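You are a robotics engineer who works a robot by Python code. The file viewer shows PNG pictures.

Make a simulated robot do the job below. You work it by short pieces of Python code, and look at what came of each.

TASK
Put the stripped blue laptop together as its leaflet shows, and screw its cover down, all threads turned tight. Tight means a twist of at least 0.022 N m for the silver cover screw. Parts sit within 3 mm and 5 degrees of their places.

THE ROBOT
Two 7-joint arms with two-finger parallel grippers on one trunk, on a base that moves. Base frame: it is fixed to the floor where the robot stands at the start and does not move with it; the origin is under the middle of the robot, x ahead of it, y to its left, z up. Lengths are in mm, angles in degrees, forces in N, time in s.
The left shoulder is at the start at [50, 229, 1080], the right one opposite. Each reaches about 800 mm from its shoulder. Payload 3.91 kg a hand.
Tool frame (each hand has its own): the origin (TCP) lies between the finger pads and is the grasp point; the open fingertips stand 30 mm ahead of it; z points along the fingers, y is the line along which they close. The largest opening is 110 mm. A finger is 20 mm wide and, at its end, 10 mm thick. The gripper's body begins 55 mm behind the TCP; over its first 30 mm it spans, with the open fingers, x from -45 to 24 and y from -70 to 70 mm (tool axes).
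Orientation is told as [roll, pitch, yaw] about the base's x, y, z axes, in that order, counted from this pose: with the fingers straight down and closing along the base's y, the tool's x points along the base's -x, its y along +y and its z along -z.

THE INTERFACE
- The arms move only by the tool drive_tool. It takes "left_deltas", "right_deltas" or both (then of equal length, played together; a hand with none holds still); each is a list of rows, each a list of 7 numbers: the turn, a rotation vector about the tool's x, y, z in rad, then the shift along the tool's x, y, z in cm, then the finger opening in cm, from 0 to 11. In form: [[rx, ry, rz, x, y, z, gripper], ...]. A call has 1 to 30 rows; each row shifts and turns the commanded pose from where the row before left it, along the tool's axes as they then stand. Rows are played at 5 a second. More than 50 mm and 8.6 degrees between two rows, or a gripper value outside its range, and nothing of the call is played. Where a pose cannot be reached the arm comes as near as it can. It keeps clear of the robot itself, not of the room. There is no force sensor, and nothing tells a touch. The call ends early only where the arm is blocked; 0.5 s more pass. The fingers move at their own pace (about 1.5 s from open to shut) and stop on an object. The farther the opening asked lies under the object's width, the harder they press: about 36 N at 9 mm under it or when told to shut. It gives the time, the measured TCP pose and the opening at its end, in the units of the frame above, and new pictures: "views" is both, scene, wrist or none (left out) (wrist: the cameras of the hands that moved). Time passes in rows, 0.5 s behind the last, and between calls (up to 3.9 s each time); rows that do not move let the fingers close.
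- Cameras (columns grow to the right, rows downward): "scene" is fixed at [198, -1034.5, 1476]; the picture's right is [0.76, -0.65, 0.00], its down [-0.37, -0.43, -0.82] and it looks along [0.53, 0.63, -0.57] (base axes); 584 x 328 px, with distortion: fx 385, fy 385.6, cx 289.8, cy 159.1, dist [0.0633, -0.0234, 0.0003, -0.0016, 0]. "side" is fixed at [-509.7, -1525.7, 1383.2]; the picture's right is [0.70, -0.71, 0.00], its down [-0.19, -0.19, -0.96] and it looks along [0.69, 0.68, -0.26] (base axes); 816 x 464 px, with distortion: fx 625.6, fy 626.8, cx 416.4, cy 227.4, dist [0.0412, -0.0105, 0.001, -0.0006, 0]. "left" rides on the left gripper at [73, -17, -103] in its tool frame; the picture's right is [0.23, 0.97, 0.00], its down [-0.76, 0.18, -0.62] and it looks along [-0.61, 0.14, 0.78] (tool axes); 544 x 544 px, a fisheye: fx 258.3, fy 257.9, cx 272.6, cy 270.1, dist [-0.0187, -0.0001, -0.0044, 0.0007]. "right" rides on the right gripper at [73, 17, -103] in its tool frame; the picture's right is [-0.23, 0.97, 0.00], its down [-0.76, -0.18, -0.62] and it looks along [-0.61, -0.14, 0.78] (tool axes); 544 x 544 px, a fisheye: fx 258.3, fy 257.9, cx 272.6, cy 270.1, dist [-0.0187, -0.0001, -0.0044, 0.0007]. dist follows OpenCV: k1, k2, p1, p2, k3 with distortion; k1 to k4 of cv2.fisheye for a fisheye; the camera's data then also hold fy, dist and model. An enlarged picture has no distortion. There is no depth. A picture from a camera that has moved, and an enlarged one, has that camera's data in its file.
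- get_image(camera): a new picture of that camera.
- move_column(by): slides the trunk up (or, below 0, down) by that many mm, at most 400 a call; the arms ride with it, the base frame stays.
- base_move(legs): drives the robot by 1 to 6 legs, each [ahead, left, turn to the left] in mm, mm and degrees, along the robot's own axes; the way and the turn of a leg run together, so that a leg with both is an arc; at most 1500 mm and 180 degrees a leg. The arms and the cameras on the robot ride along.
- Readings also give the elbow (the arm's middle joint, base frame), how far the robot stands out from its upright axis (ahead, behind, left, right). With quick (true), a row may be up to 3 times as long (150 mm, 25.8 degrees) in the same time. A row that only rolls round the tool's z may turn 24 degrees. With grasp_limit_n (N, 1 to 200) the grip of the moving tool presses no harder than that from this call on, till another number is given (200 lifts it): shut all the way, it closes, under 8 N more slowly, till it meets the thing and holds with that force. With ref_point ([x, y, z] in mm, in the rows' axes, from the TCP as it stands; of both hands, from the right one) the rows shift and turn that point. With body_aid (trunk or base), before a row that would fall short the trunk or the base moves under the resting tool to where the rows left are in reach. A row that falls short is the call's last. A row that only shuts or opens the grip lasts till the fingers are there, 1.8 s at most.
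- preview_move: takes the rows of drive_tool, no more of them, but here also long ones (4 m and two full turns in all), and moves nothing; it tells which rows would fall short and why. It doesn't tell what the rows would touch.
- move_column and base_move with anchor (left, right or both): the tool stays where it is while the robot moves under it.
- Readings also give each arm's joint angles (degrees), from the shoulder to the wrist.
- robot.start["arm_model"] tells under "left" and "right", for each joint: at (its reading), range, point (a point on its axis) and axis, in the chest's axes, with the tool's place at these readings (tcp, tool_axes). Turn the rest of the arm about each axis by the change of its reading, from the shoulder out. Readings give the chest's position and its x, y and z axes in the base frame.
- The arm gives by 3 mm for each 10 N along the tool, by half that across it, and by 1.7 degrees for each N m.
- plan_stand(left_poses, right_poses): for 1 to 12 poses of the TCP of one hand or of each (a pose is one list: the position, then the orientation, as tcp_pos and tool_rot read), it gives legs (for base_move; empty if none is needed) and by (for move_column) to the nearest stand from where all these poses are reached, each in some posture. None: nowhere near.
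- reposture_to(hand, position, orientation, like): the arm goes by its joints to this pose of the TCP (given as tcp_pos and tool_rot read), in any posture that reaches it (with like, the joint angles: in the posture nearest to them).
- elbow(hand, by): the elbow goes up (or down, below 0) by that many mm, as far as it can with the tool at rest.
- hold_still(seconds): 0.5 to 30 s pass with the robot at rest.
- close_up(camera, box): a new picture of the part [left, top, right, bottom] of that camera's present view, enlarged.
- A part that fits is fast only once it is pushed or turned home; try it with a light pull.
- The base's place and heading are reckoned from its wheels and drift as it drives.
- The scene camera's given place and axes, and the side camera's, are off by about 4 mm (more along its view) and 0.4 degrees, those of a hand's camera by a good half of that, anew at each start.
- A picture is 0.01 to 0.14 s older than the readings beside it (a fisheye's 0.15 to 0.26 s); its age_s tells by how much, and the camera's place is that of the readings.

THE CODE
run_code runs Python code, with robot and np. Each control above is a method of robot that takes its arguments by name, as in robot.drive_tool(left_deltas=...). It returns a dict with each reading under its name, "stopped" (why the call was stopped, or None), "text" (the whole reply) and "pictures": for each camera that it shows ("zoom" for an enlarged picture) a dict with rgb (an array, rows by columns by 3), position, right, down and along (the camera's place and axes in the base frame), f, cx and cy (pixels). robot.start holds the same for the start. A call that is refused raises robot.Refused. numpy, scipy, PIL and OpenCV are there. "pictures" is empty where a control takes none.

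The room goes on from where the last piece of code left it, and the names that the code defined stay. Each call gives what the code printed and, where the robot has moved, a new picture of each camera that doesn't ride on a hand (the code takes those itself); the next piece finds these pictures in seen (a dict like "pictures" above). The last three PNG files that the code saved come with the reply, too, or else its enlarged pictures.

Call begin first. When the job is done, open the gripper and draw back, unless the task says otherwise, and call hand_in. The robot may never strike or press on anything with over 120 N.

Request:
begin()

```text
The code runs in /workdir/runs/start0.
time: 0.0
left_tcp_pos: [351.8, -7.2, 1063.5]
left_tool_rot: [0.1, 0.0, 0.0]
left_opening: 109.9
left_joint angles: [101.1, 11.5, -69.5, 100.3, -74.3, 109.9, -86.5]
left_elbow: [350.1, 271.6, 1146.5]
right_tcp_pos: [354.1, -429.9, 1077.1]
right_tool_rot: [0.1, -0.1, -0.1]
right_opening: 110.0
right_joint angles: [3.1, 121.3, 7.4, 103.5, 122.9, -92.2, 15.3]
right_elbow: [58.8, -493.2, 1244.4]
trunk travel left (down, up): [-300.0, 203.0]
robot x, y, heading: [0.0, -5.5, 0.0]
stands out: [414.0, 295.0, 330.0, 562.0]
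chest position: [-0.0, -0.5, 1080.4]
chest axes: [[1.0, 0.0, 0.0], [0.0, 1.0, 0.0], [0.0, 0.0, 1.0]]
at 0 s; pictures: scene, side
```

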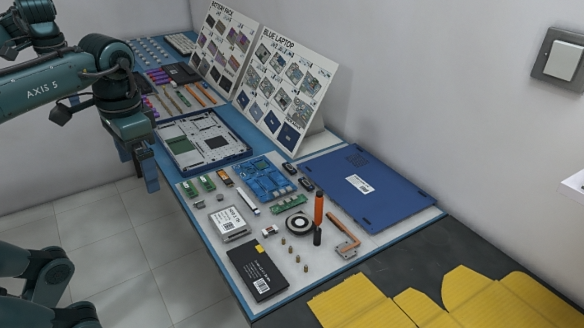

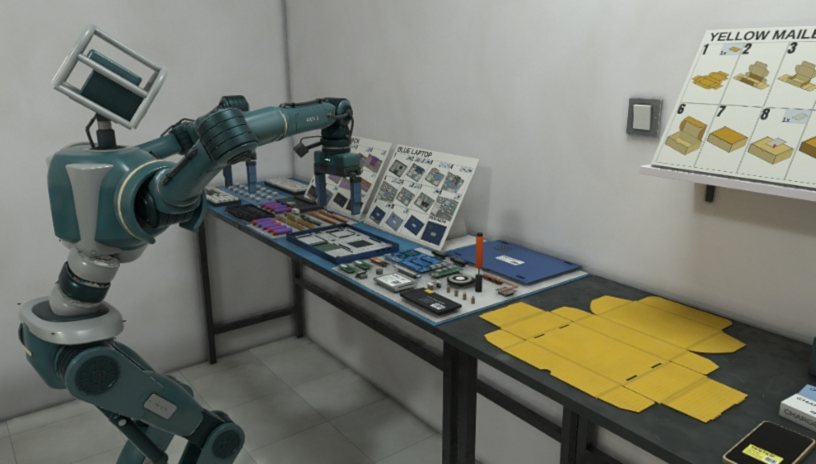

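```python
print(robot.start.keys())
print(robot.start['text'] if 'text' in robot.start else '')
from PIL import Image
def sv(p,name):
    Image.fromarray(p['rgb']).save(name)
r=robot.close_up(camera='scene',box=[225,20,345,160]); sv(r['pictures']['zoom'],'a.png'); print(r['pictures']['zoom']['rgb'].shape)
r=robot.close_up(camera='scene',box=[160,140,380,310]); sv(r['pictures']['zoom'],'b.png')
r=robot.close_up(camera='scene',box=[140,95,270,190]); sv(r['pictures']['zoom'],'c.png')
print(r['text'])
print(robot.start['arm_model'])
```

```text
dict_keys(['stopped', 'text', 'time', 'left_tcp_pos', 'left_tool_rot', 'left_opening', 'left_joint angles', 'left_elbow', 'right_tcp_pos', 'right_tool_rot', 'right_opening', 'right_joint angles', 'right_elbow', 'trunk travel left (down, up)', 'robot x, y, heading', 'stands out', 'chest position', 'chest axes', 'pictures', 'arm_model'])
time: 0.0
left_tcp_pos: [351.8, -7.2, 1063.5]
left_tool_rot: [0.1, 0.0, 0.0]
left_opening: 109.9
left_joint angles: [101.1, 11.5, -69.5, 100.3, -74.3, 109.9, -86.5]
left_elbow: [350.1, 271.6, 1146.5]
right_tcp_pos: [354.1, -429.9, 1077.1]
right_tool_rot: [0.1, -0.1, -0.1]
right_opening: 110.0
right_joint angles: [3.1, 121.3, 7.4, 103.5, 122.9, -92.2, 15.3]
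right_elbow: [58.8, -493.2, 1244.4]
trunk travel left (down, up): [-300.0, 203.0]
robot x, y, heading: [0.0, -5.5, 0.0]
stands out: [414.0, 295.0, 330.0, 562.0]
chest position: [-0.0, -0.5, 1080.4]
chest axes: [[1.0, 0.0, 0.0], [0.0, 1.0, 0.0], [0.0, 0.0, 1.0]]
(327, 584, 3)
3.46 times; it has an f, cx and cy of its own
{'left': {'at': [101.15, 11.54, -69.52, 100.32, -74.32, 109.85, -86.48], 'range': [[-66.0, 170.0], [-23.0, 147.0], [-147.0, 147.0], [2.0, 144.0], [-164.0, 164.0], [-115.0, 115.0], [-172.0, 172.0]], 'point': [[50.0, 164.6, 0.0], [50.0, 229.0, 0.0], [139.4, 247.6, 17.6], [350.3, 272.7, 66.3], [364.1, 183.2, 104.0], [352.3, -8.3, 173.2], [352.3, -8.3, 118.2]], 'axis': [[0.0, -1.0, 0.0], [-0.1933, 0.0, 0.9811], [-0.9613, -0.2001, -0.1894], [0.2498, -0.3429, -0.9056], [0.0578, 0.9388, -0.3395], [0.9981, -0.0614, 0.0001], [-0.0001, 0.0, 1.0]], 'slides': [False, False, False, False, False, False, False], 'tcp': [352.3, -8.3, -16.8], 'tool_axes': [[-1.0, 0.0, -0.0001], [0.0, 1.0, 0.0], [0.0001, 0.0, -1.0]]}, 'right': {'at': [3.12, 121.29, 7.39, 103.46, 122.89, -92.21, 15.31], 'range': [[-66.0, 170.0], [-23.0, 147.0], [-147.0, 147.0], [2.0, 144.0], [-164.0, 164.0], [-115.0, 115.0], [-172.0, 172.0]], 'point': [[50.0, -164.6, 0.0], [50.0, -229.0, 0.0], [47.4, -308.5, 48.2], [60.9, -492.6, 164.0], [157.5, -483.6, 178.6], [354.1, -429.7, 186.4], [354.1, -429.7, 131.4]], 'axis': [[0.0, -1.0, 0.0], [-0.9985, 0.0, -0.0544], [-0.0282, -0.8545, 0.5186], [-0.1745, 0.5151, 0.8392], [0.9638, 0.2638, 0.0385], [0.264, -0.9645, -0.0001], [-0.0001, 0.0001, -1.0]], 'slides': [False, False, False, False, False, False, False], 'tcp': [354.1, -429.7, -3.6], 'tool_axes': [[-1.0, 0.0, 0.0001], [0.0, 1.0, 0.0001], [-0.0001, 0.0001, -1.0]]}}
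at 0 s; pictures: a.png, b.png, c.png
```

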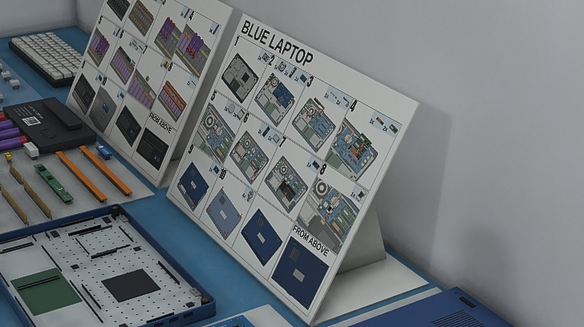

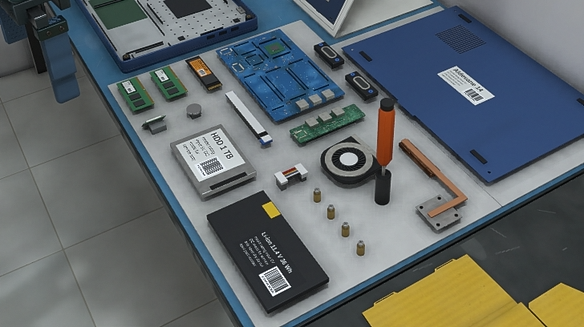

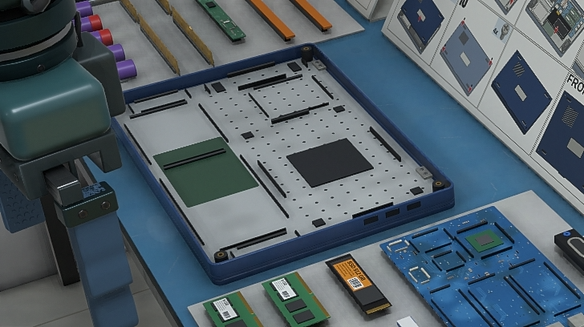

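```python
r=robot.get_image(camera='left'); sv(r['pictures']['left'],'a.png'); print({k:v for k,v in r['pictures']['left'].items() if k!='rgb'})
r=robot.get_image(camera='right'); sv(r['pictures']['right'],'b.png'); print({k:v for k,v in r['pictures']['right'].items() if k!='rgb'})
print(r.keys())
print({k:v for k,v in seen['scene'].items() if k!='rgb'} if 'scene' in seen else seen.keys())
import os; print(os.listdir('.'))
```

```text
{'position': array([ 279.3,  -25.3, 1165.6]), 'right': array([-2.264e-01,  9.740e-01, -8.000e-04]), 'down': array([0.7608, 0.1774, 0.6243]), 'along': array([ 0.6082,  0.1407, -0.7812]), 'f': 258.3, 'cx': 272.6, 'cy': 270.1, 'fy': 257.9, 'dist': array([-0.0187, -0.0001, -0.0044,  0.0007]), 'model': 'fisheye', 'age_s': 0.171}
{'position': array([ 282.7, -412.1, 1179.2]), 'right': array([ 0.2276,  0.9738, -0.002 ]), 'down': array([ 0.7619, -0.1767,  0.623 ]), 'along': array([ 0.6064, -0.1433, -0.7822]), 'f': 258.3, 'cx': 272.6, 'cy': 270.1, 'fy': 257.9, 'dist': array([-0.0187, -0.0001, -0.0044,  0.0007]), 'model': 'fisheye', 'age_s': 0.182}
dict_keys(['stopped', 'text', 'taken', 'pictures'])
{'position': array([  198. , -1034.5,  1476. ]), 'right': array([ 0.7615, -0.6481,  0.    ]), 'down': array([-0.369 , -0.4335, -0.8222]), 'along': array([ 0.5329,  0.6261, -0.5693]), 'f': 385.0, 'cx': 289.8, 'cy': 159.1, 'fy': 385.6, 'dist': array([ 0.0633, -0.0234,  0.0003, -0.0016,  0.    ]), 'model': 'radial', 'age_s': 0.021}
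['now.json', '.link', '.new', 'a.png', '.mark', 'c.png', '.shown', 'printed.txt', 'pics', 'b.png']
at 0 s; pictures: a.png, b.png
```

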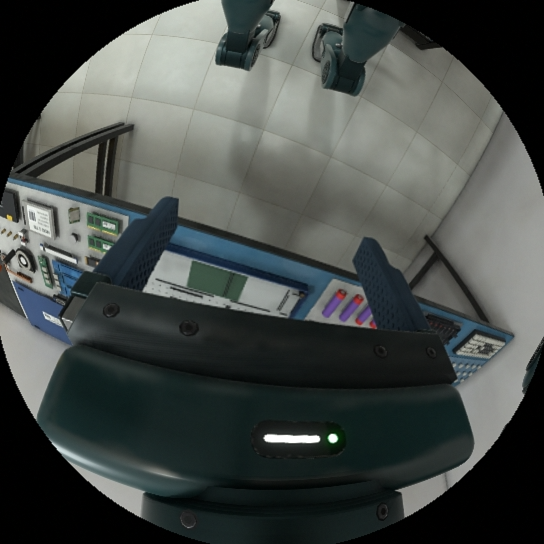

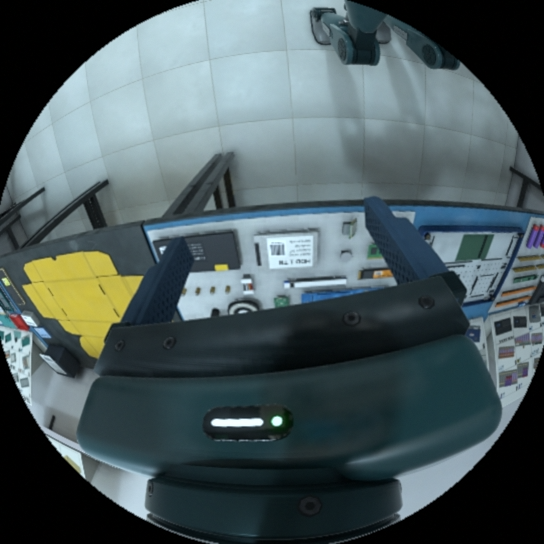

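```python
lib = r'''
import numpy as np, cv2
from PIL import Image, ImageDraw
from scipy.spatial.transform import Rotation as Rot
np.set_printoptions(precision=2,suppress=True,linewidth=160)
R0=np.diag([-1.,1,-1])
def rpy2R(r): return Rot.from_euler('xyz',r,degrees=True).as_matrix()@R0
def R2rpy(R): return Rot.from_matrix(R@R0).as_euler('xyz',degrees=True)
def sv(p,name,scale=1,rot=False):
    a=p['rgb'] if isinstance(p,dict) else p
    if rot: a=a[::-1,::-1]
    im=Image.fromarray(np.ascontiguousarray(a))
    if scale!=1: im=im.resize((int(im.width*scale),int(im.height*scale)),Image.LANCZOS)
    im.save(name)
def KD(p):
    K=np.array([[p['f'],0,p['cx']],[0,p.get('fy',p['f']),p['cy']],[0,0,1.]])
    return K,p.get('dist',None),p.get('model',None)
def camR(p): return np.array([p['right'],p['down'],p['along']],float)
def ray(p,uv):
    K,D,m=KD(p); uv=np.array(uv,float).reshape(-1,1,2)
    if D is None or m is None:
        n=(uv.reshape(-1,2)-K[:2,2])/np.array([K[0,0],K[1,1]])
    elif m=='fisheye': n=cv2.fisheye.undistortPoints(uv,K,np.array(D,float)).reshape(-1,2)
    else: n=cv2.undistortPoints(uv,K,np.array(D,float)).reshape(-1,2)
    d=np.c_[n,np.ones(len(n))]@camR(p)
    d/=np.linalg.norm(d,axis=1)[:,None]
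    return d[0] if len(d)==1 else d
def proj(p,X):
    K,D,m=KD(p); X=np.array(X,float).reshape(-1,3)
    c=(X-np.array(p['position']))@camR(p).T
    if D is None or m is None:
        uv=c[:,:2]/c[:,2:]*np.array([K[0,0],K[1,1]])+K[:2,2]
    elif m=='fisheye':
        r=np.hypot(c[:,0],c[:,1])+1e-12; th=np.arctan2(r,c[:,2])
        td=th*(1+D[0]*th**2+D[1]*th**4+D[2]*th**6+D[3]*th**8)
        uv=c[:,:2]*(td/r)[:,None]*np.array([K[0,0],K[1,1]])+K[:2,2]
    else:
        x=c[:,0]/c[:,2];y=c[:,1]/c[:,2];r2=x*x+y*y
        k=1+D[0]*r2+D[1]*r2**2+D[4]*r2**3
        xd=x*k+2*D[2]*x*y+D[3]*(r2+2*x*x); yd=y*k+D[2]*(r2+2*y*y)+2*D[3]*x*y
        uv=np.c_[xd,yd]*np.array([K[0,0],K[1,1]])+K[:2,2]
    return uv[0] if len(uv)==1 else uv
def onz(p,uv,z):
    d=np.atleast_2d(ray(p,uv)); o=np.array(p['position'],float)
    X=o+d*((z-o[2])/d[:,2])[:,None]
    return X[0] if len(X)==1 else X
def tri(obs):
    A=np.zeros((3,3));b=np.zeros(3);L=[]
    for p,uv in obs:
        d=ray(p,uv);o=np.array(p['position'],float);M=np.eye(3)-np.outer(d,d);A+=M;b+=M@o;L.append((M,o))
    X=np.linalg.solve(A,b)
    return X,np.array([np.linalg.norm(M@(X-o)) for M,o in L])
'''
open('lib.py','w').write(lib); exec(lib)
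sc0=robot.get_image(camera='scene')['pictures']['scene']; sd0=robot.get_image(camera='side')['pictures']['side']
z1=robot.close_up(camera='side',box=[270,130,600,330])['pictures']['zoom']; sv(z1,'a.png',1.5)
print({k:v for k,v in z1.items() if k!='rgb'},z1['rgb'].shape)
for a,b in [((338,66),(479,158)),((263,26),(395,143)),((293,159),(440,250)),((251,321),(437,326)),((446,213),(589,275)),((319,190),(479,234))]:
    print(tri([(sc0,a),(sd0,b)]))
```

```text
{'position': array([ -509.7, -1525.7,  1383.2]), 'right': array([ 0.7 , -0.71,  0.  ]), 'down': array([-0.19, -0.19, -0.96]), 'along': array([ 0.69,  0.68, -0.26]), 'f': 1440.1, 'cx': 365.3, 'cy': 223.7, 'age_s': 0.042} (459, 816, 3)
(array([ 944.53, -352.91, 1088.72]), array([3.89, 3.89]))
(array([1046.08,  118.44, 1076.49]), array([6.21, 6.21]))
(array([ 817.32, -315.65,  821.15]), array([4.15, 4.15]))
(array([ 419.79, -665.33,  814.49]), array([1.86, 1.86]))
(array([ 956.1 , -735.27,  814.99]), array([5.36, 5.36]))
(array([ 652.19, -593.28,  961.04]), array([1.68, 1.68]))
at 0 s; pictures: a.png
```

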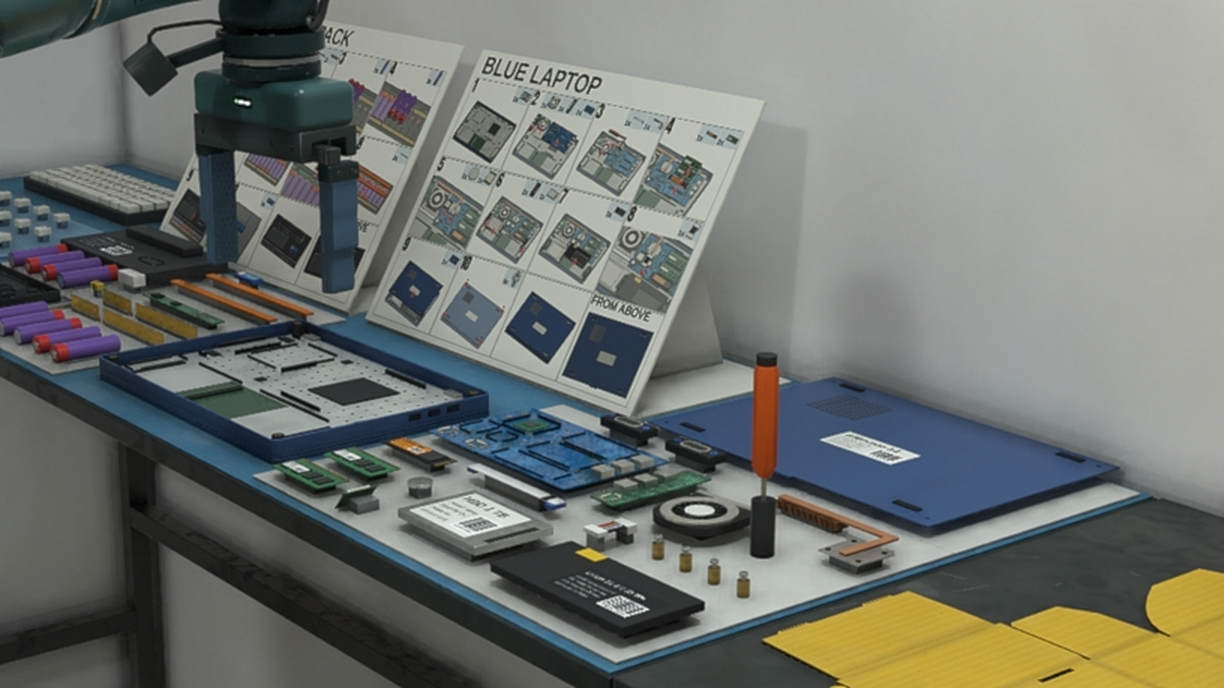

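```python
lib2 = r'''
S={}
def upd(r):
    for k,v in r.items():
        if k not in('pictures','text'): S[k]=v
    if r.get('stopped'): print('STOPPED:',r['stopped'])
    return r
def pose(h): return np.array(S[h+'_tcp_pos'],float), rpy2R(S[h+'_tool_rot'])
def show(h=None):
    for hh in ([h] if h else ['left','right']):
        print(hh,np.array(S[hh+'_tcp_pos']),np.array(S[hh+'_tool_rot']),'open',S[hh+'_opening'],'J',np.round(S[hh+'_joint angles']),'t',S['time'])
GR={'left':110.,'right':110.}
def rows_to(p0,Ra,p1,Rb,g,step=45.,astep=8.,nmin=1):
    rv=Rot.from_matrix(Ra.T@Rb).as_rotvec(); ang=np.degrees(np.linalg.norm(rv))
    n=int(max(nmin,np.ceil(np.linalg.norm(p1-p0)/step),np.ceil(ang/astep)))
    rows=[];R=Ra.copy();dR=Rot.from_rotvec(rv/n).as_matrix()
    for i in range(n):
        t=R.T@((p1-p0)/n)/10
        rows.append([*(rv/n),*t,g/10.]);R=R@dR
    return [[float(x) for x in r] for r in rows]
def asR(o): 
    o=np.array(o,float)
    return o if o.shape==(3,3) else rpy2R(o)
def play(h,rows,**kw):
    r=None
    for i in range(0,len(rows),30):
        r=upd(robot.drive_tool(**{h+'_deltas':rows[i:i+30]},**kw))
        if r.get('stopped'): print(r['text'][:600]);break
    return r
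def prev(h,p,o):
    p0,Ra=pose(h)
    rows=rows_to(p0,Ra,np.array(p,float),asR(o),GR[h],step=100,astep=15)
    r=robot.preview_move(**{h+'_deltas':rows}); print(r['text']); return r
'''
open('lib2.py','w').write(lib2); exec(lib2)
upd(robot.start)
prev('left',[720,-90,1110],[0,-60,0])
p0,Ra=pose('left')
r=play('left',rows_to(p0,Ra,np.array([700,-90,1120.]),rpy2R([0,-60,0]),110),views='wrist'); print(r['text']); sv(r['pictures']['left'],'a.png',1.5,True)
```

```text
every row is in reach
time: 2.3
left_tcp_pos: [700.9, -89.5, 1122.8]
left_tool_rot: [0.0, -60.0, -0.1]
left_opening: 109.9
left_joint angles: [108.2, -16.6, -97.5, 32.2, -118.6, 60.6, -120.9]
left_elbow: [329.8, 122.2, 1170.6]
right_tcp_pos: [353.9, -429.9, 1077.3]
right_tool_rot: [0.1, -0.1, -0.1]
right_opening: 110.0
right_joint angles: [3.1, 121.3, 7.4, 103.4, 122.9, -92.2, 15.3]
right_elbow: [59.4, -492.6, 1245.3]
left joints allow a turn about the tool's z of: [50.0, -300.0]
trunk travel left (down, up): [-300.0, 203.0]
robot x, y, heading: [0.0, -5.5, 0.0]
stands out: [731.0, 295.0, 295.0, 561.0]
chest position: [-0.2, -0.5, 1080.2]
chest axes: [[1.0, 0.0, 0.0002], [0.0, 1.0, 0.0], [-0.0002, 0.0, 1.0]]
at 2 s; pictures: scene, side, a.png
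```

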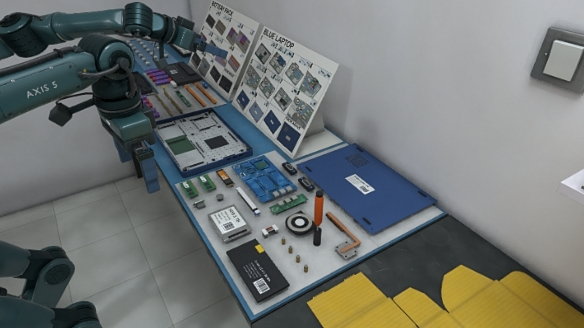

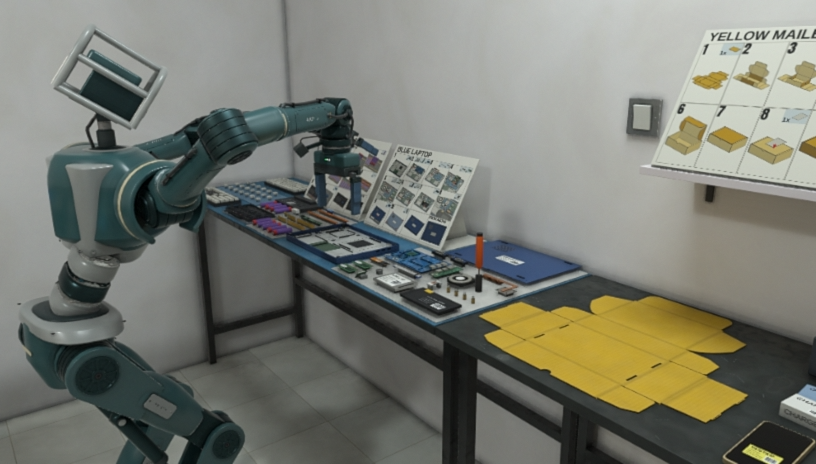

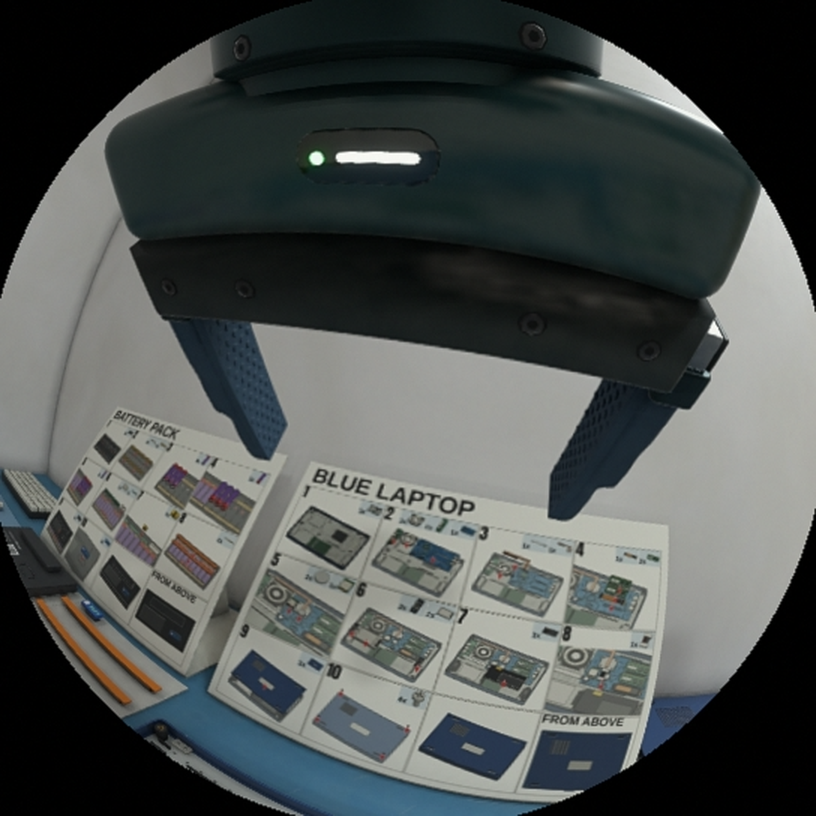

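```python
def zoom(cam,c,w):
    c=np.array(c,float); c=np.clip(c,w/2,544-w/2) if cam in('left','right') else c
    return robot.close_up(camera=cam,box=[float(c[0]-w/2),float(c[1]-w/2),float(c[0]+w/2),float(c[1]+w/2)])['pictures']['zoom']
def unrot(c,s=1.5): return (543-c[0]/s,543-c[1]/s)
for n,c in zip('abc',[(328,533),(420,550),(520,570)]):
    z=zoom('left',unrot(c),90); sv(z,n+'.png',1.8,True)
print({k:v for k,v in z.items() if k!='rgb'},z['rgb'].shape)
```

```text
{'position': array([ 573.3, -107.3, 1111.1]), 'right': array([-0.11,  0.97, -0.2 ]), 'down': array([-0.16,  0.18,  0.97]), 'along': array([0.98, 0.14, 0.14]), 'f': 1085.6, 'cx': 662.5, 'cy': 811.9, 'age_s': 0.181} (544, 544, 3)
at 2 s; pictures: a.png, b.png, c.png
```

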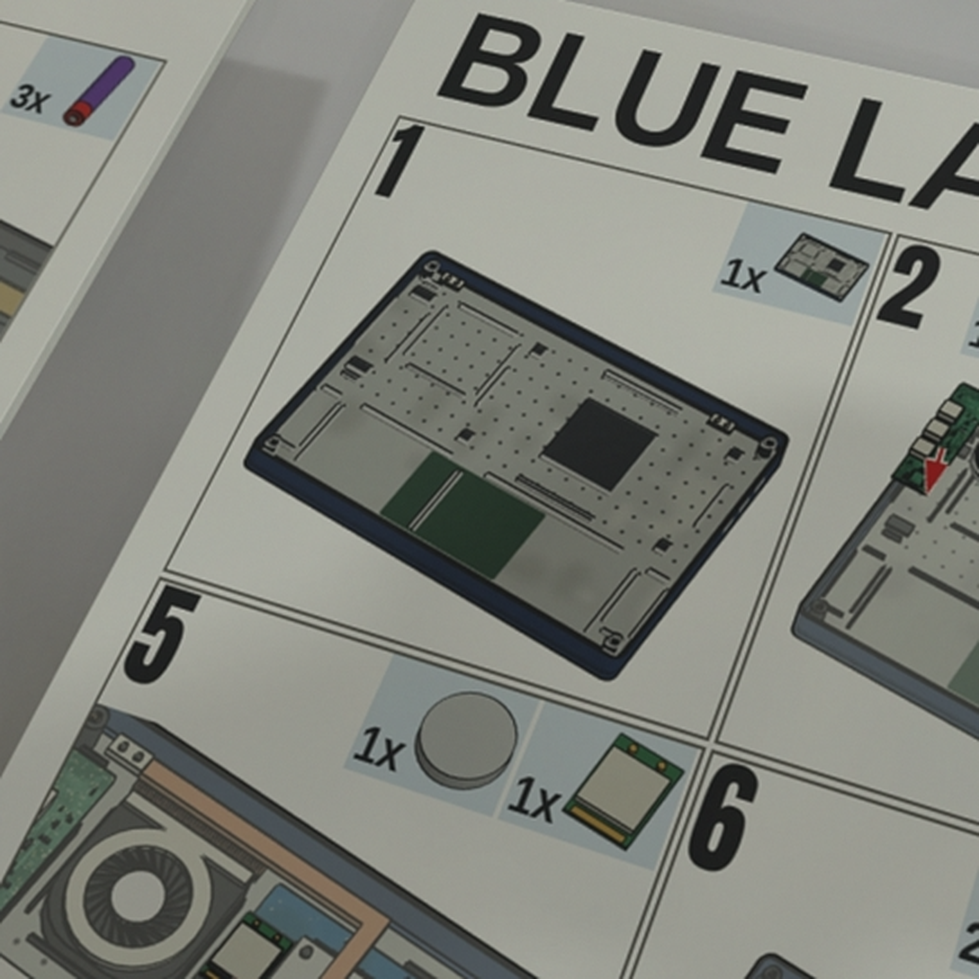

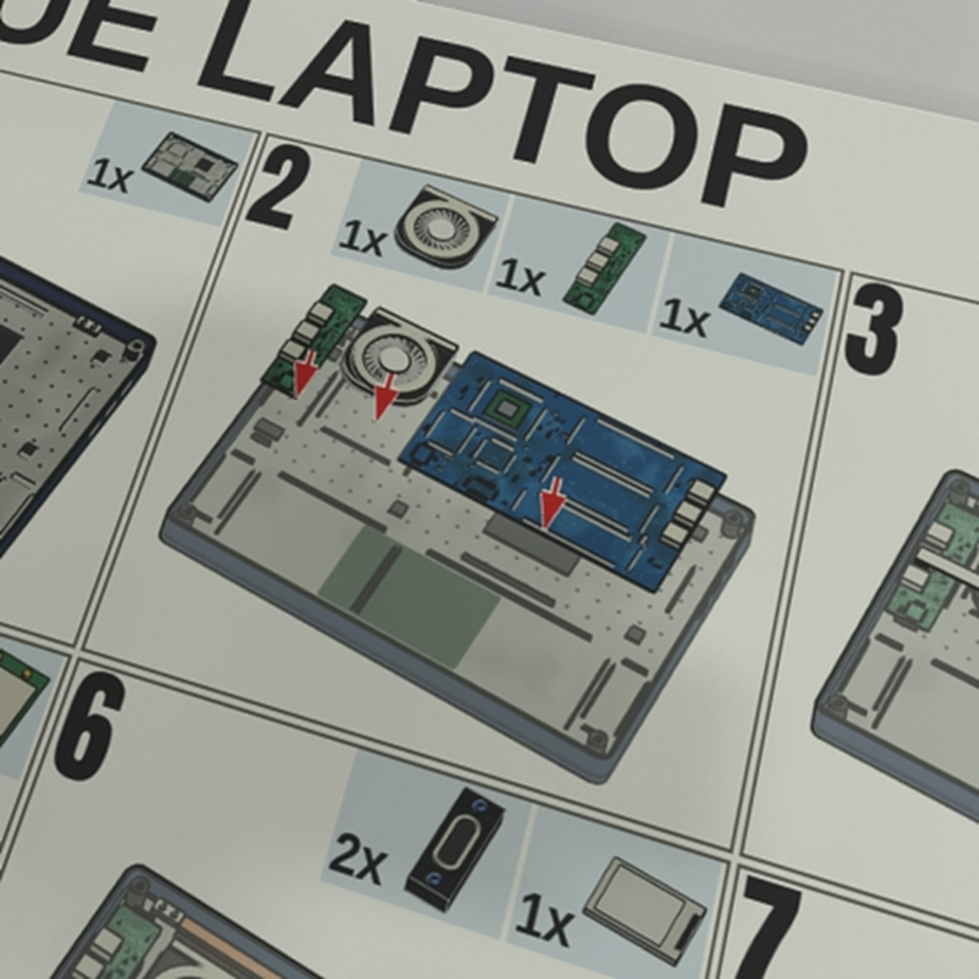

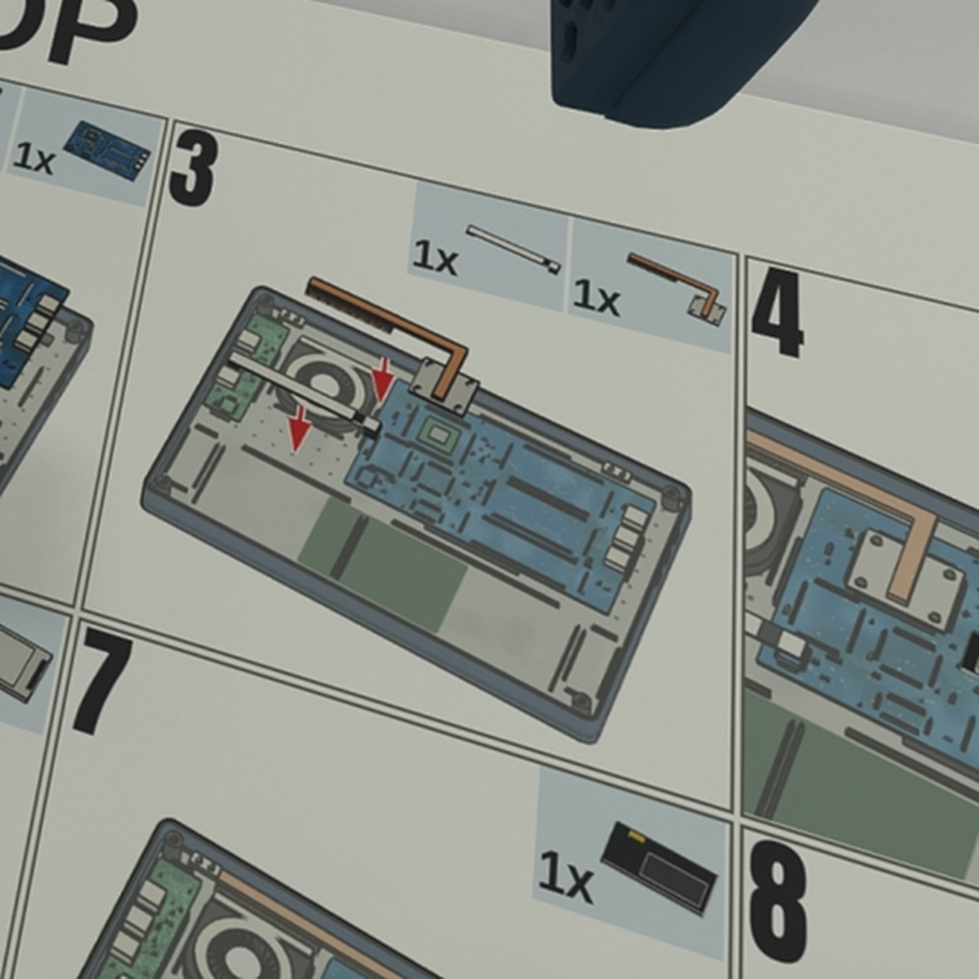

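```python
Lf={}
for n,c in zip('abc',[(612,587),(305,603),(395,635)]):
    z=zoom('left',unrot(c),80); sv(z,n+'.png',1.8,True); Lf[c]=z
```

```text
at 2 s; pictures: a.png, b.png, c.png
```

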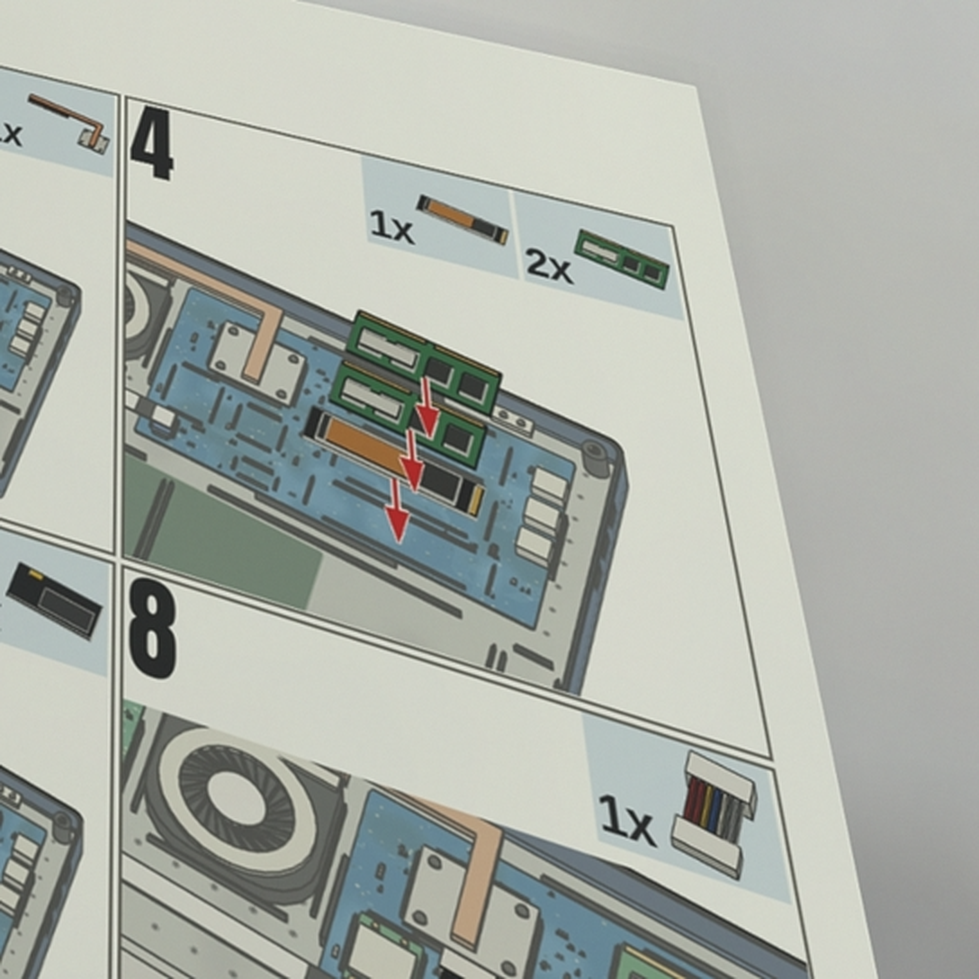

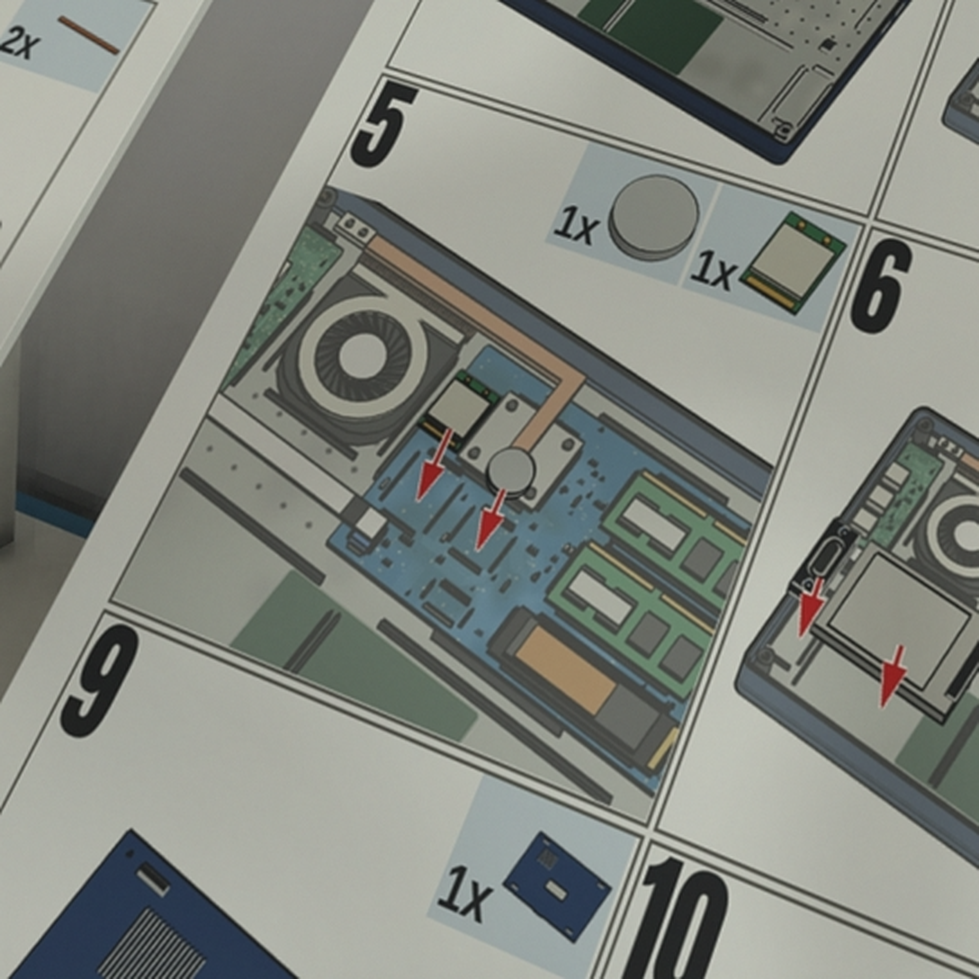

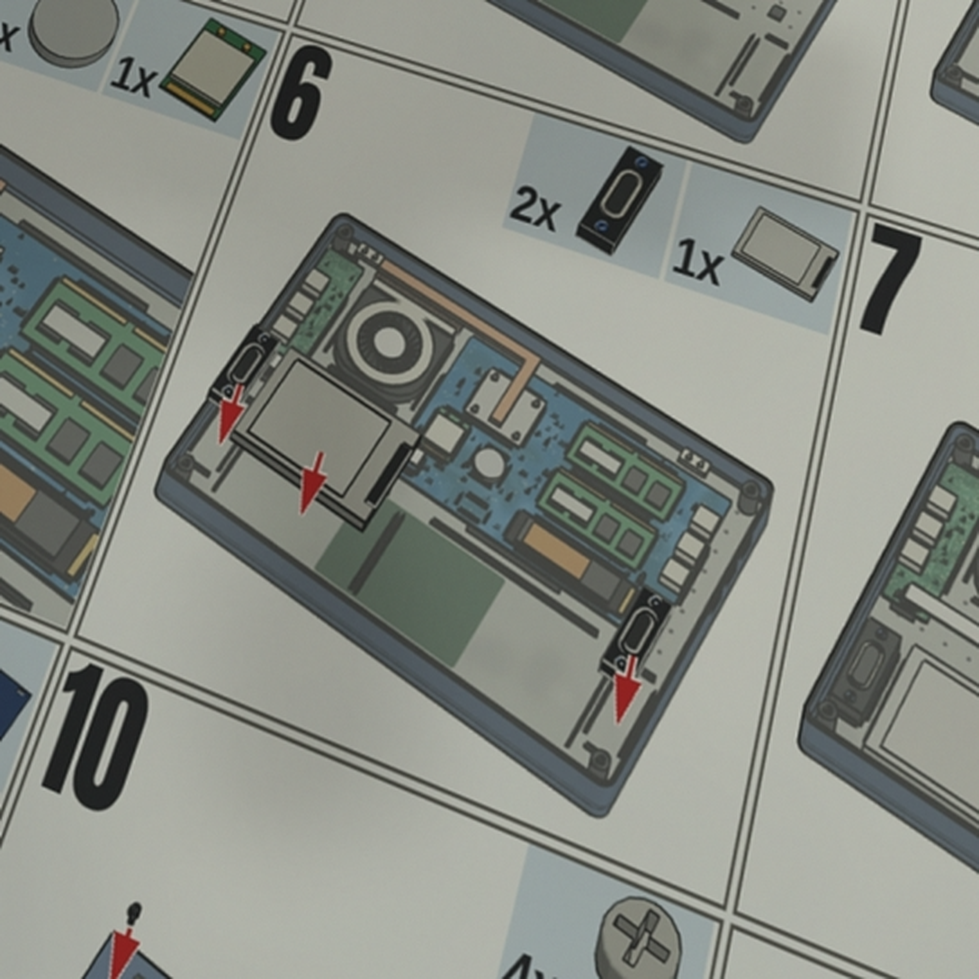

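```python
for n,c in zip('abc',[(500,662),(600,673),(275,672)]):
    z=zoom('left',unrot(c),80); sv(z,n+'.png',1.8,True); Lf[c]=z
```

```text
at 2 s; pictures: a.png, b.png, c.png
```

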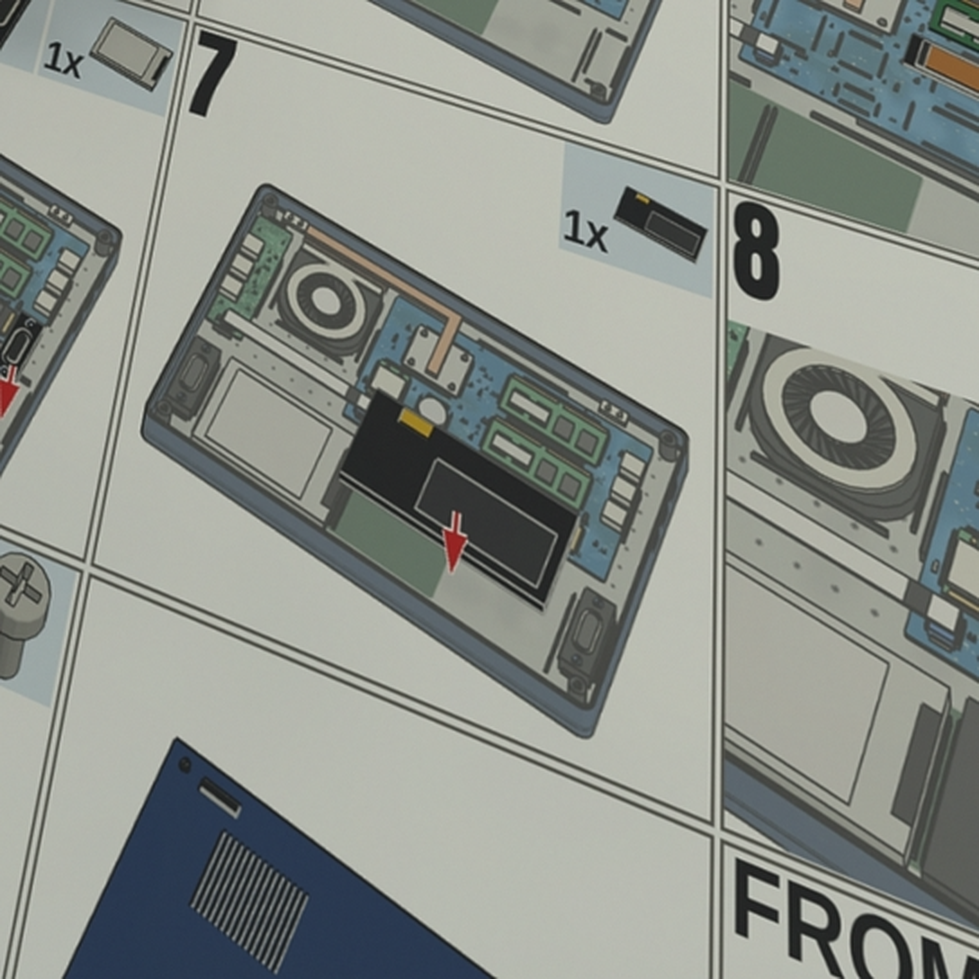

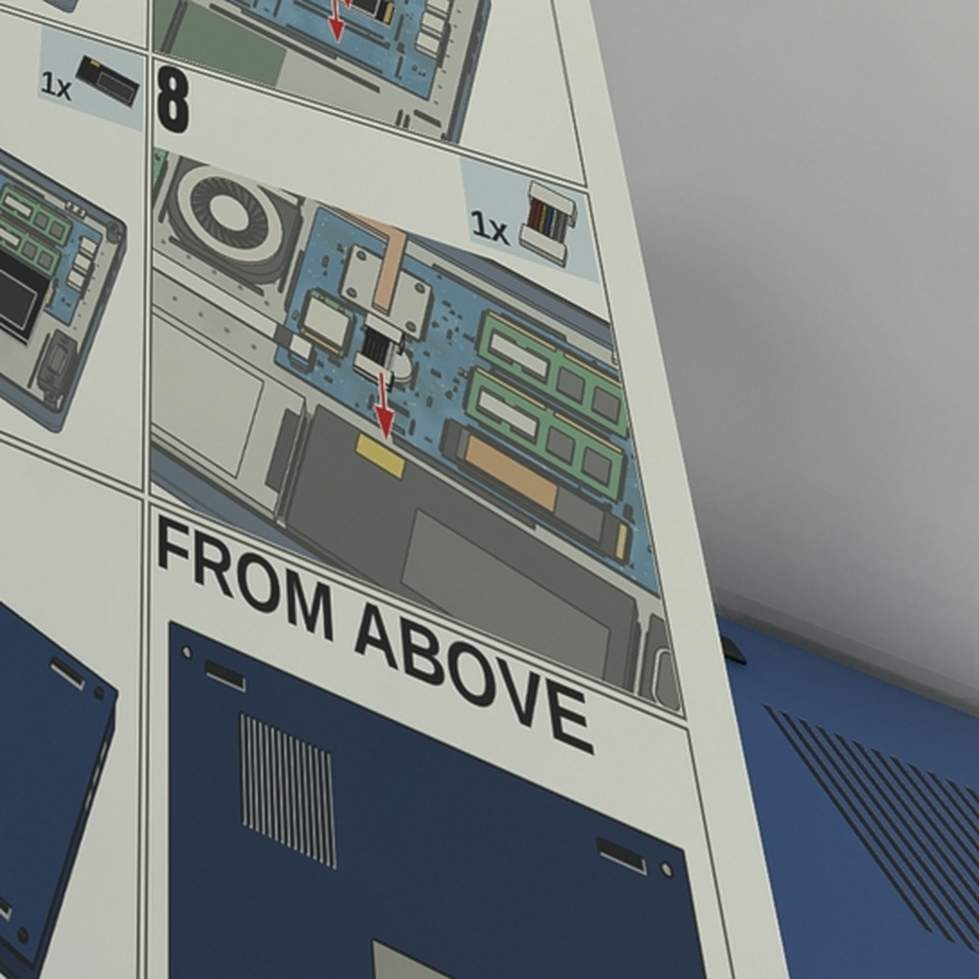

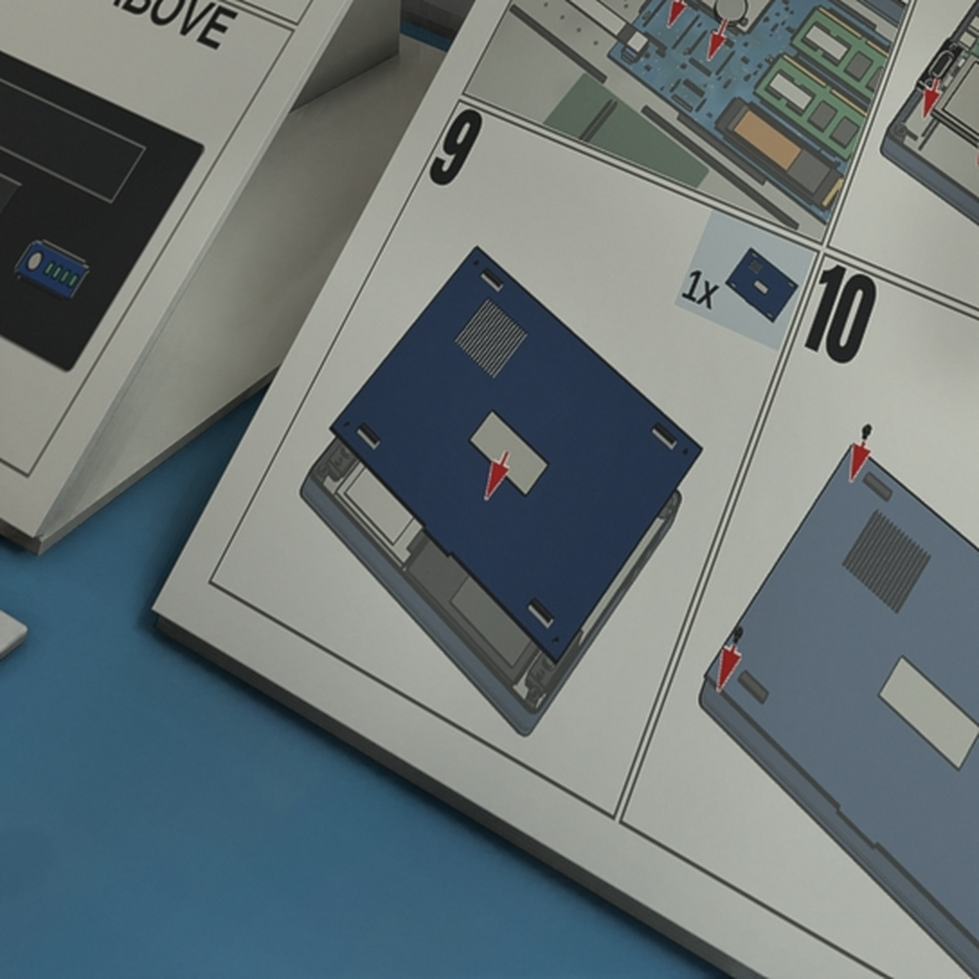

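```python
for n,c in zip('abc',[(368,712),(473,742),(582,755)]):
    z=zoom('left',unrot(c),80); sv(z,n+'.png',1.8,True); Lf[c]=z
```

```text
at 2 s; pictures: a.png, b.png, c.png
```

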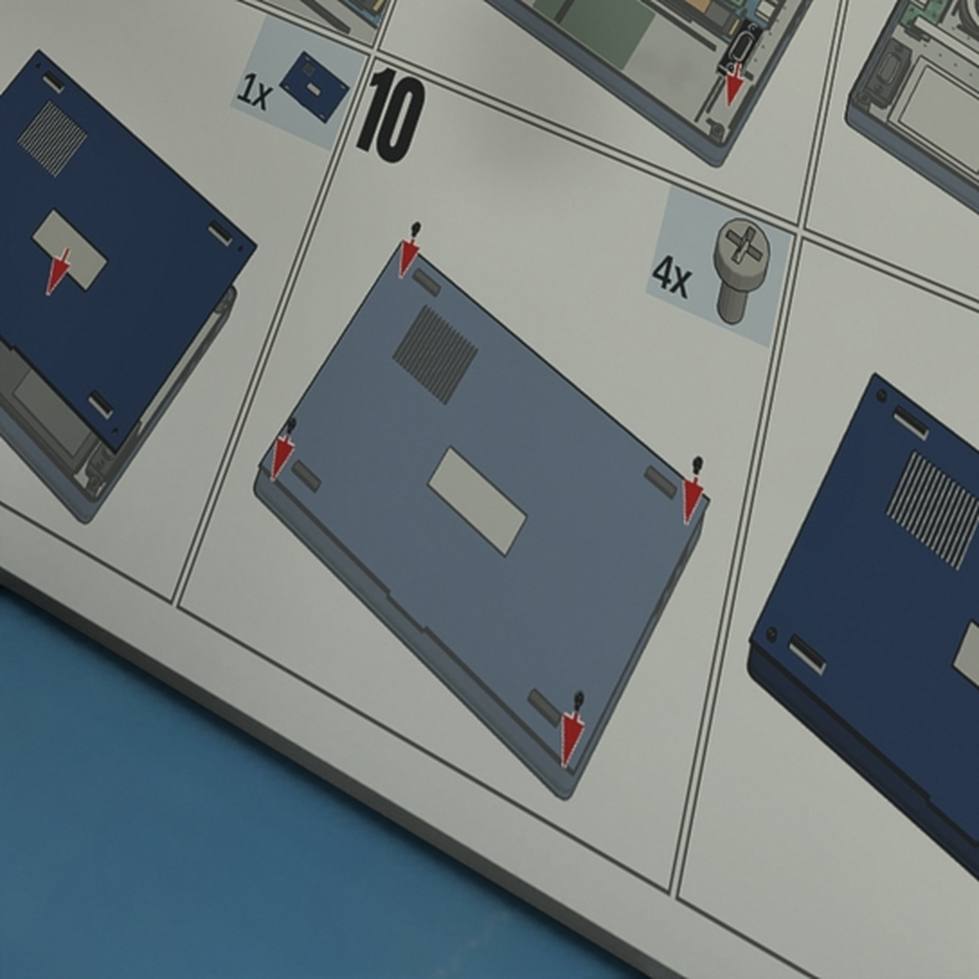

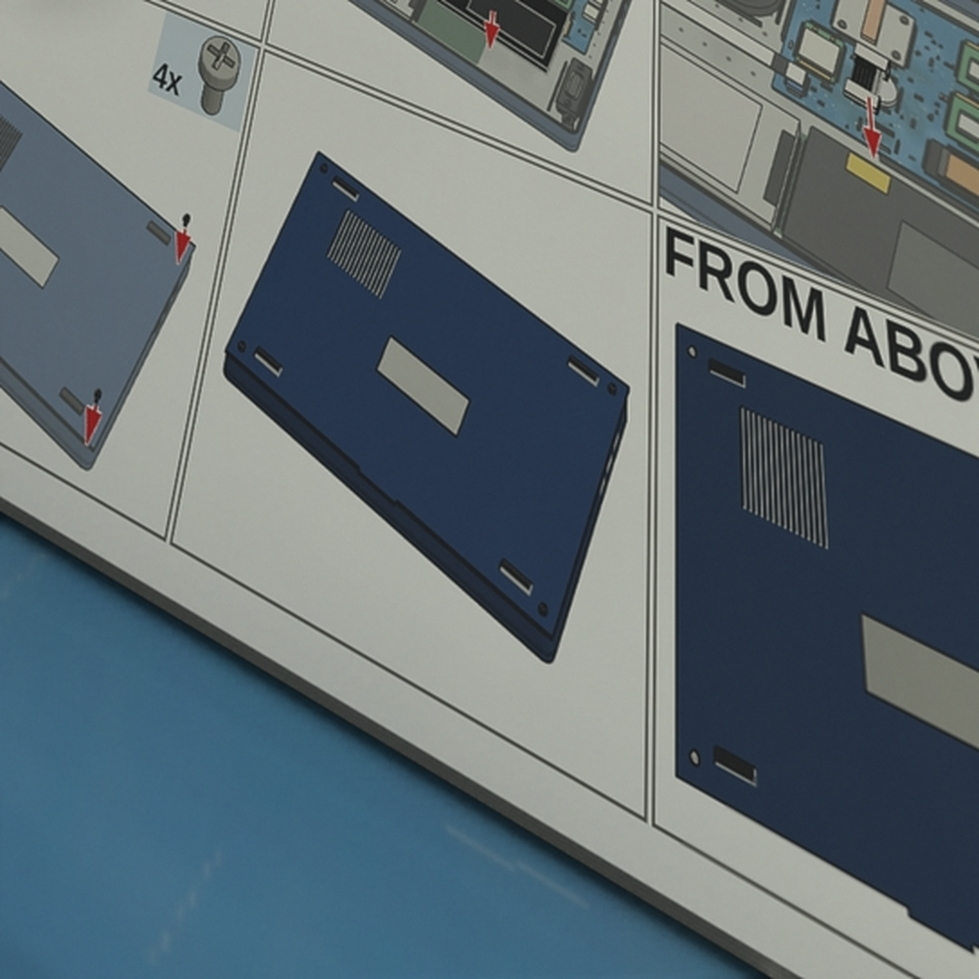

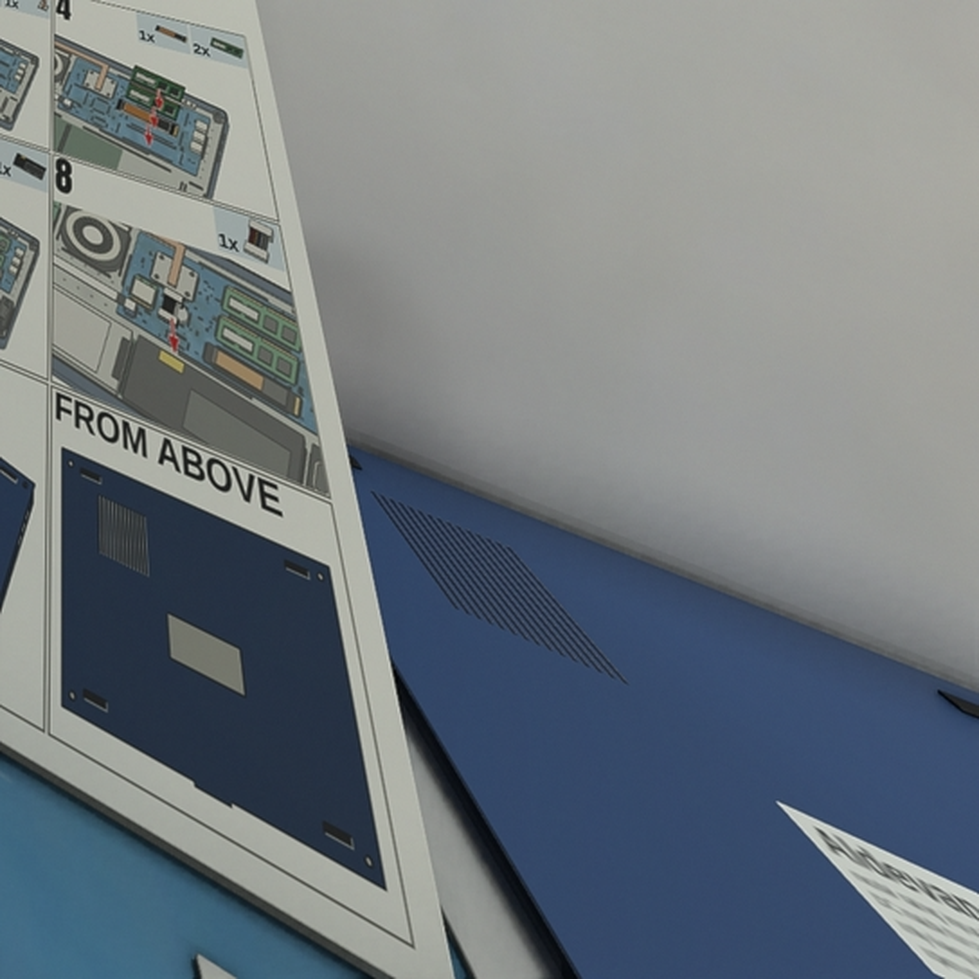

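```python
print(onz(sc0,[(155,128),(213,109),(252,150),(184,174),(175,184),(297,165),(355,143),(437,201),(372,234)],830))
lib3 = r'''
def go(h,p=None,o=None,g=None,step=45.,astep=8.,extra=0,nmin=1,**kw):
    p0,Ra=pose(h)
    p1=p0 if p is None else np.array(p,float); Rb=Ra if o is None else asR(o)
    if g is not None: GR[h]=g
    rows=rows_to(p0,Ra,p1,Rb,GR[h],step,astep,nmin)+[[0,0,0,0,0,0,GR[h]/10]]*extra
    return play(h,rows,**kw)
def ortho(pics,z,xr,yr,res=0.25):
    # picture: top=+x, left=+y
    xs=np.arange(xr[1],xr[0],-res); ys=np.arange(yr[1],yr[0],-res)
    Y,X=np.meshgrid(ys,xs); P=np.c_[X.ravel(),Y.ravel(),np.full(X.size,z)]
    out=np.zeros((*X.shape,3),np.uint8); best=np.zeros(X.shape)
    for p in (pics if isinstance(pics,list) else [pics]):
        uv=proj(p,P).reshape(*X.shape,2).astype(np.float32); H,W=p['rgb'].shape[:2]
        m=np.minimum(np.minimum(uv[...,0],W-1-uv[...,0]),np.minimum(uv[...,1],H-1-uv[...,1]))
        im=cv2.remap(p['rgb'],uv[...,0],uv[...,1],cv2.INTER_CUBIC)
        k=m>best; out[k]=im[k]; best[k]=m[k]
    return out
def grid(img,xr,yr,res,stepmm=20,col=(255,255,0),lines=False):
    im=Image.fromarray(img); d=ImageDraw.Draw(im)
    xs=np.arange(np.ceil(xr[0]/stepmm)*stepmm,xr[1],stepmm); ys=np.arange(np.ceil(yr[0]/stepmm)*stepmm,yr[1],stepmm)
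    for x in xs:
        v=(xr[1]-x)/res; d.line([(0,v),(8,v)],fill=col); d.text((10,v-5),'%g'%x,fill=col)
    for y in ys:
        u=(yr[1]-y)/res; d.line([(u,0),(u,8)],fill=col); d.text((u-10,10),'%g'%y,fill=col)
    if lines:
        for x in xs:
            for y in ys:
                v=(xr[1]-x)/res;u=(yr[1]-y)/res; d.line([(u-2,v),(u+2,v)],fill=col); d.line([(u,v-2),(u,v+2)],fill=col)
    return np.array(im)
'''
open('lib3.py','w').write(lib3); exec(lib3)
r=go('left',[600,-110,1000],[0,0,0]); show('left')
for i in range(3):
    r=play('left',[[0,0,0,0,0,0,11]]*2); show('left')
r=robot.get_image(camera='left'); sv(r['pictures']['left'],'a.png',1.5,True)
```

```text
[[ 580.64  101.69  830.  ]
 [ 797.31   97.19  830.  ]
 [ 746.5  -212.32  830.  ]
 [ 532.05 -188.95  830.  ]
 [ 492.71 -213.85  830.  ]
 [ 799.17 -360.23  830.  ]
 [1015.59 -389.07  830.  ]
 [ 966.01 -707.08  830.  ]
 [ 751.08 -675.74  830.  ]]
left [ 666.   -95.3 1077.6] [ -0.3 -39.5   0.1] open 109.9 J [ 106.  -23.  -90.   18. -106.   73. -136.] t 3.4
left [ 664.   -97.2 1077.1] [ -0.2 -39.6   0.1] open 109.9 J [ 106.  -23.  -90.   19. -106.   73. -136.] t 4.1
left [ 664.2  -96.9 1077.3] [ -0.2 -39.6   0.2] open 109.9 J [ 106.  -23.  -90.   19. -106.   73. -136.] t 4.6
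left [ 664.2  -96.9 1077.2] [ -0.3 -39.6   0.2] open 109.9 J [ 106.  -23.  -90.   19. -106.   73. -136.] t 5.1
at 5 s; pictures: scene, side, a.png
```

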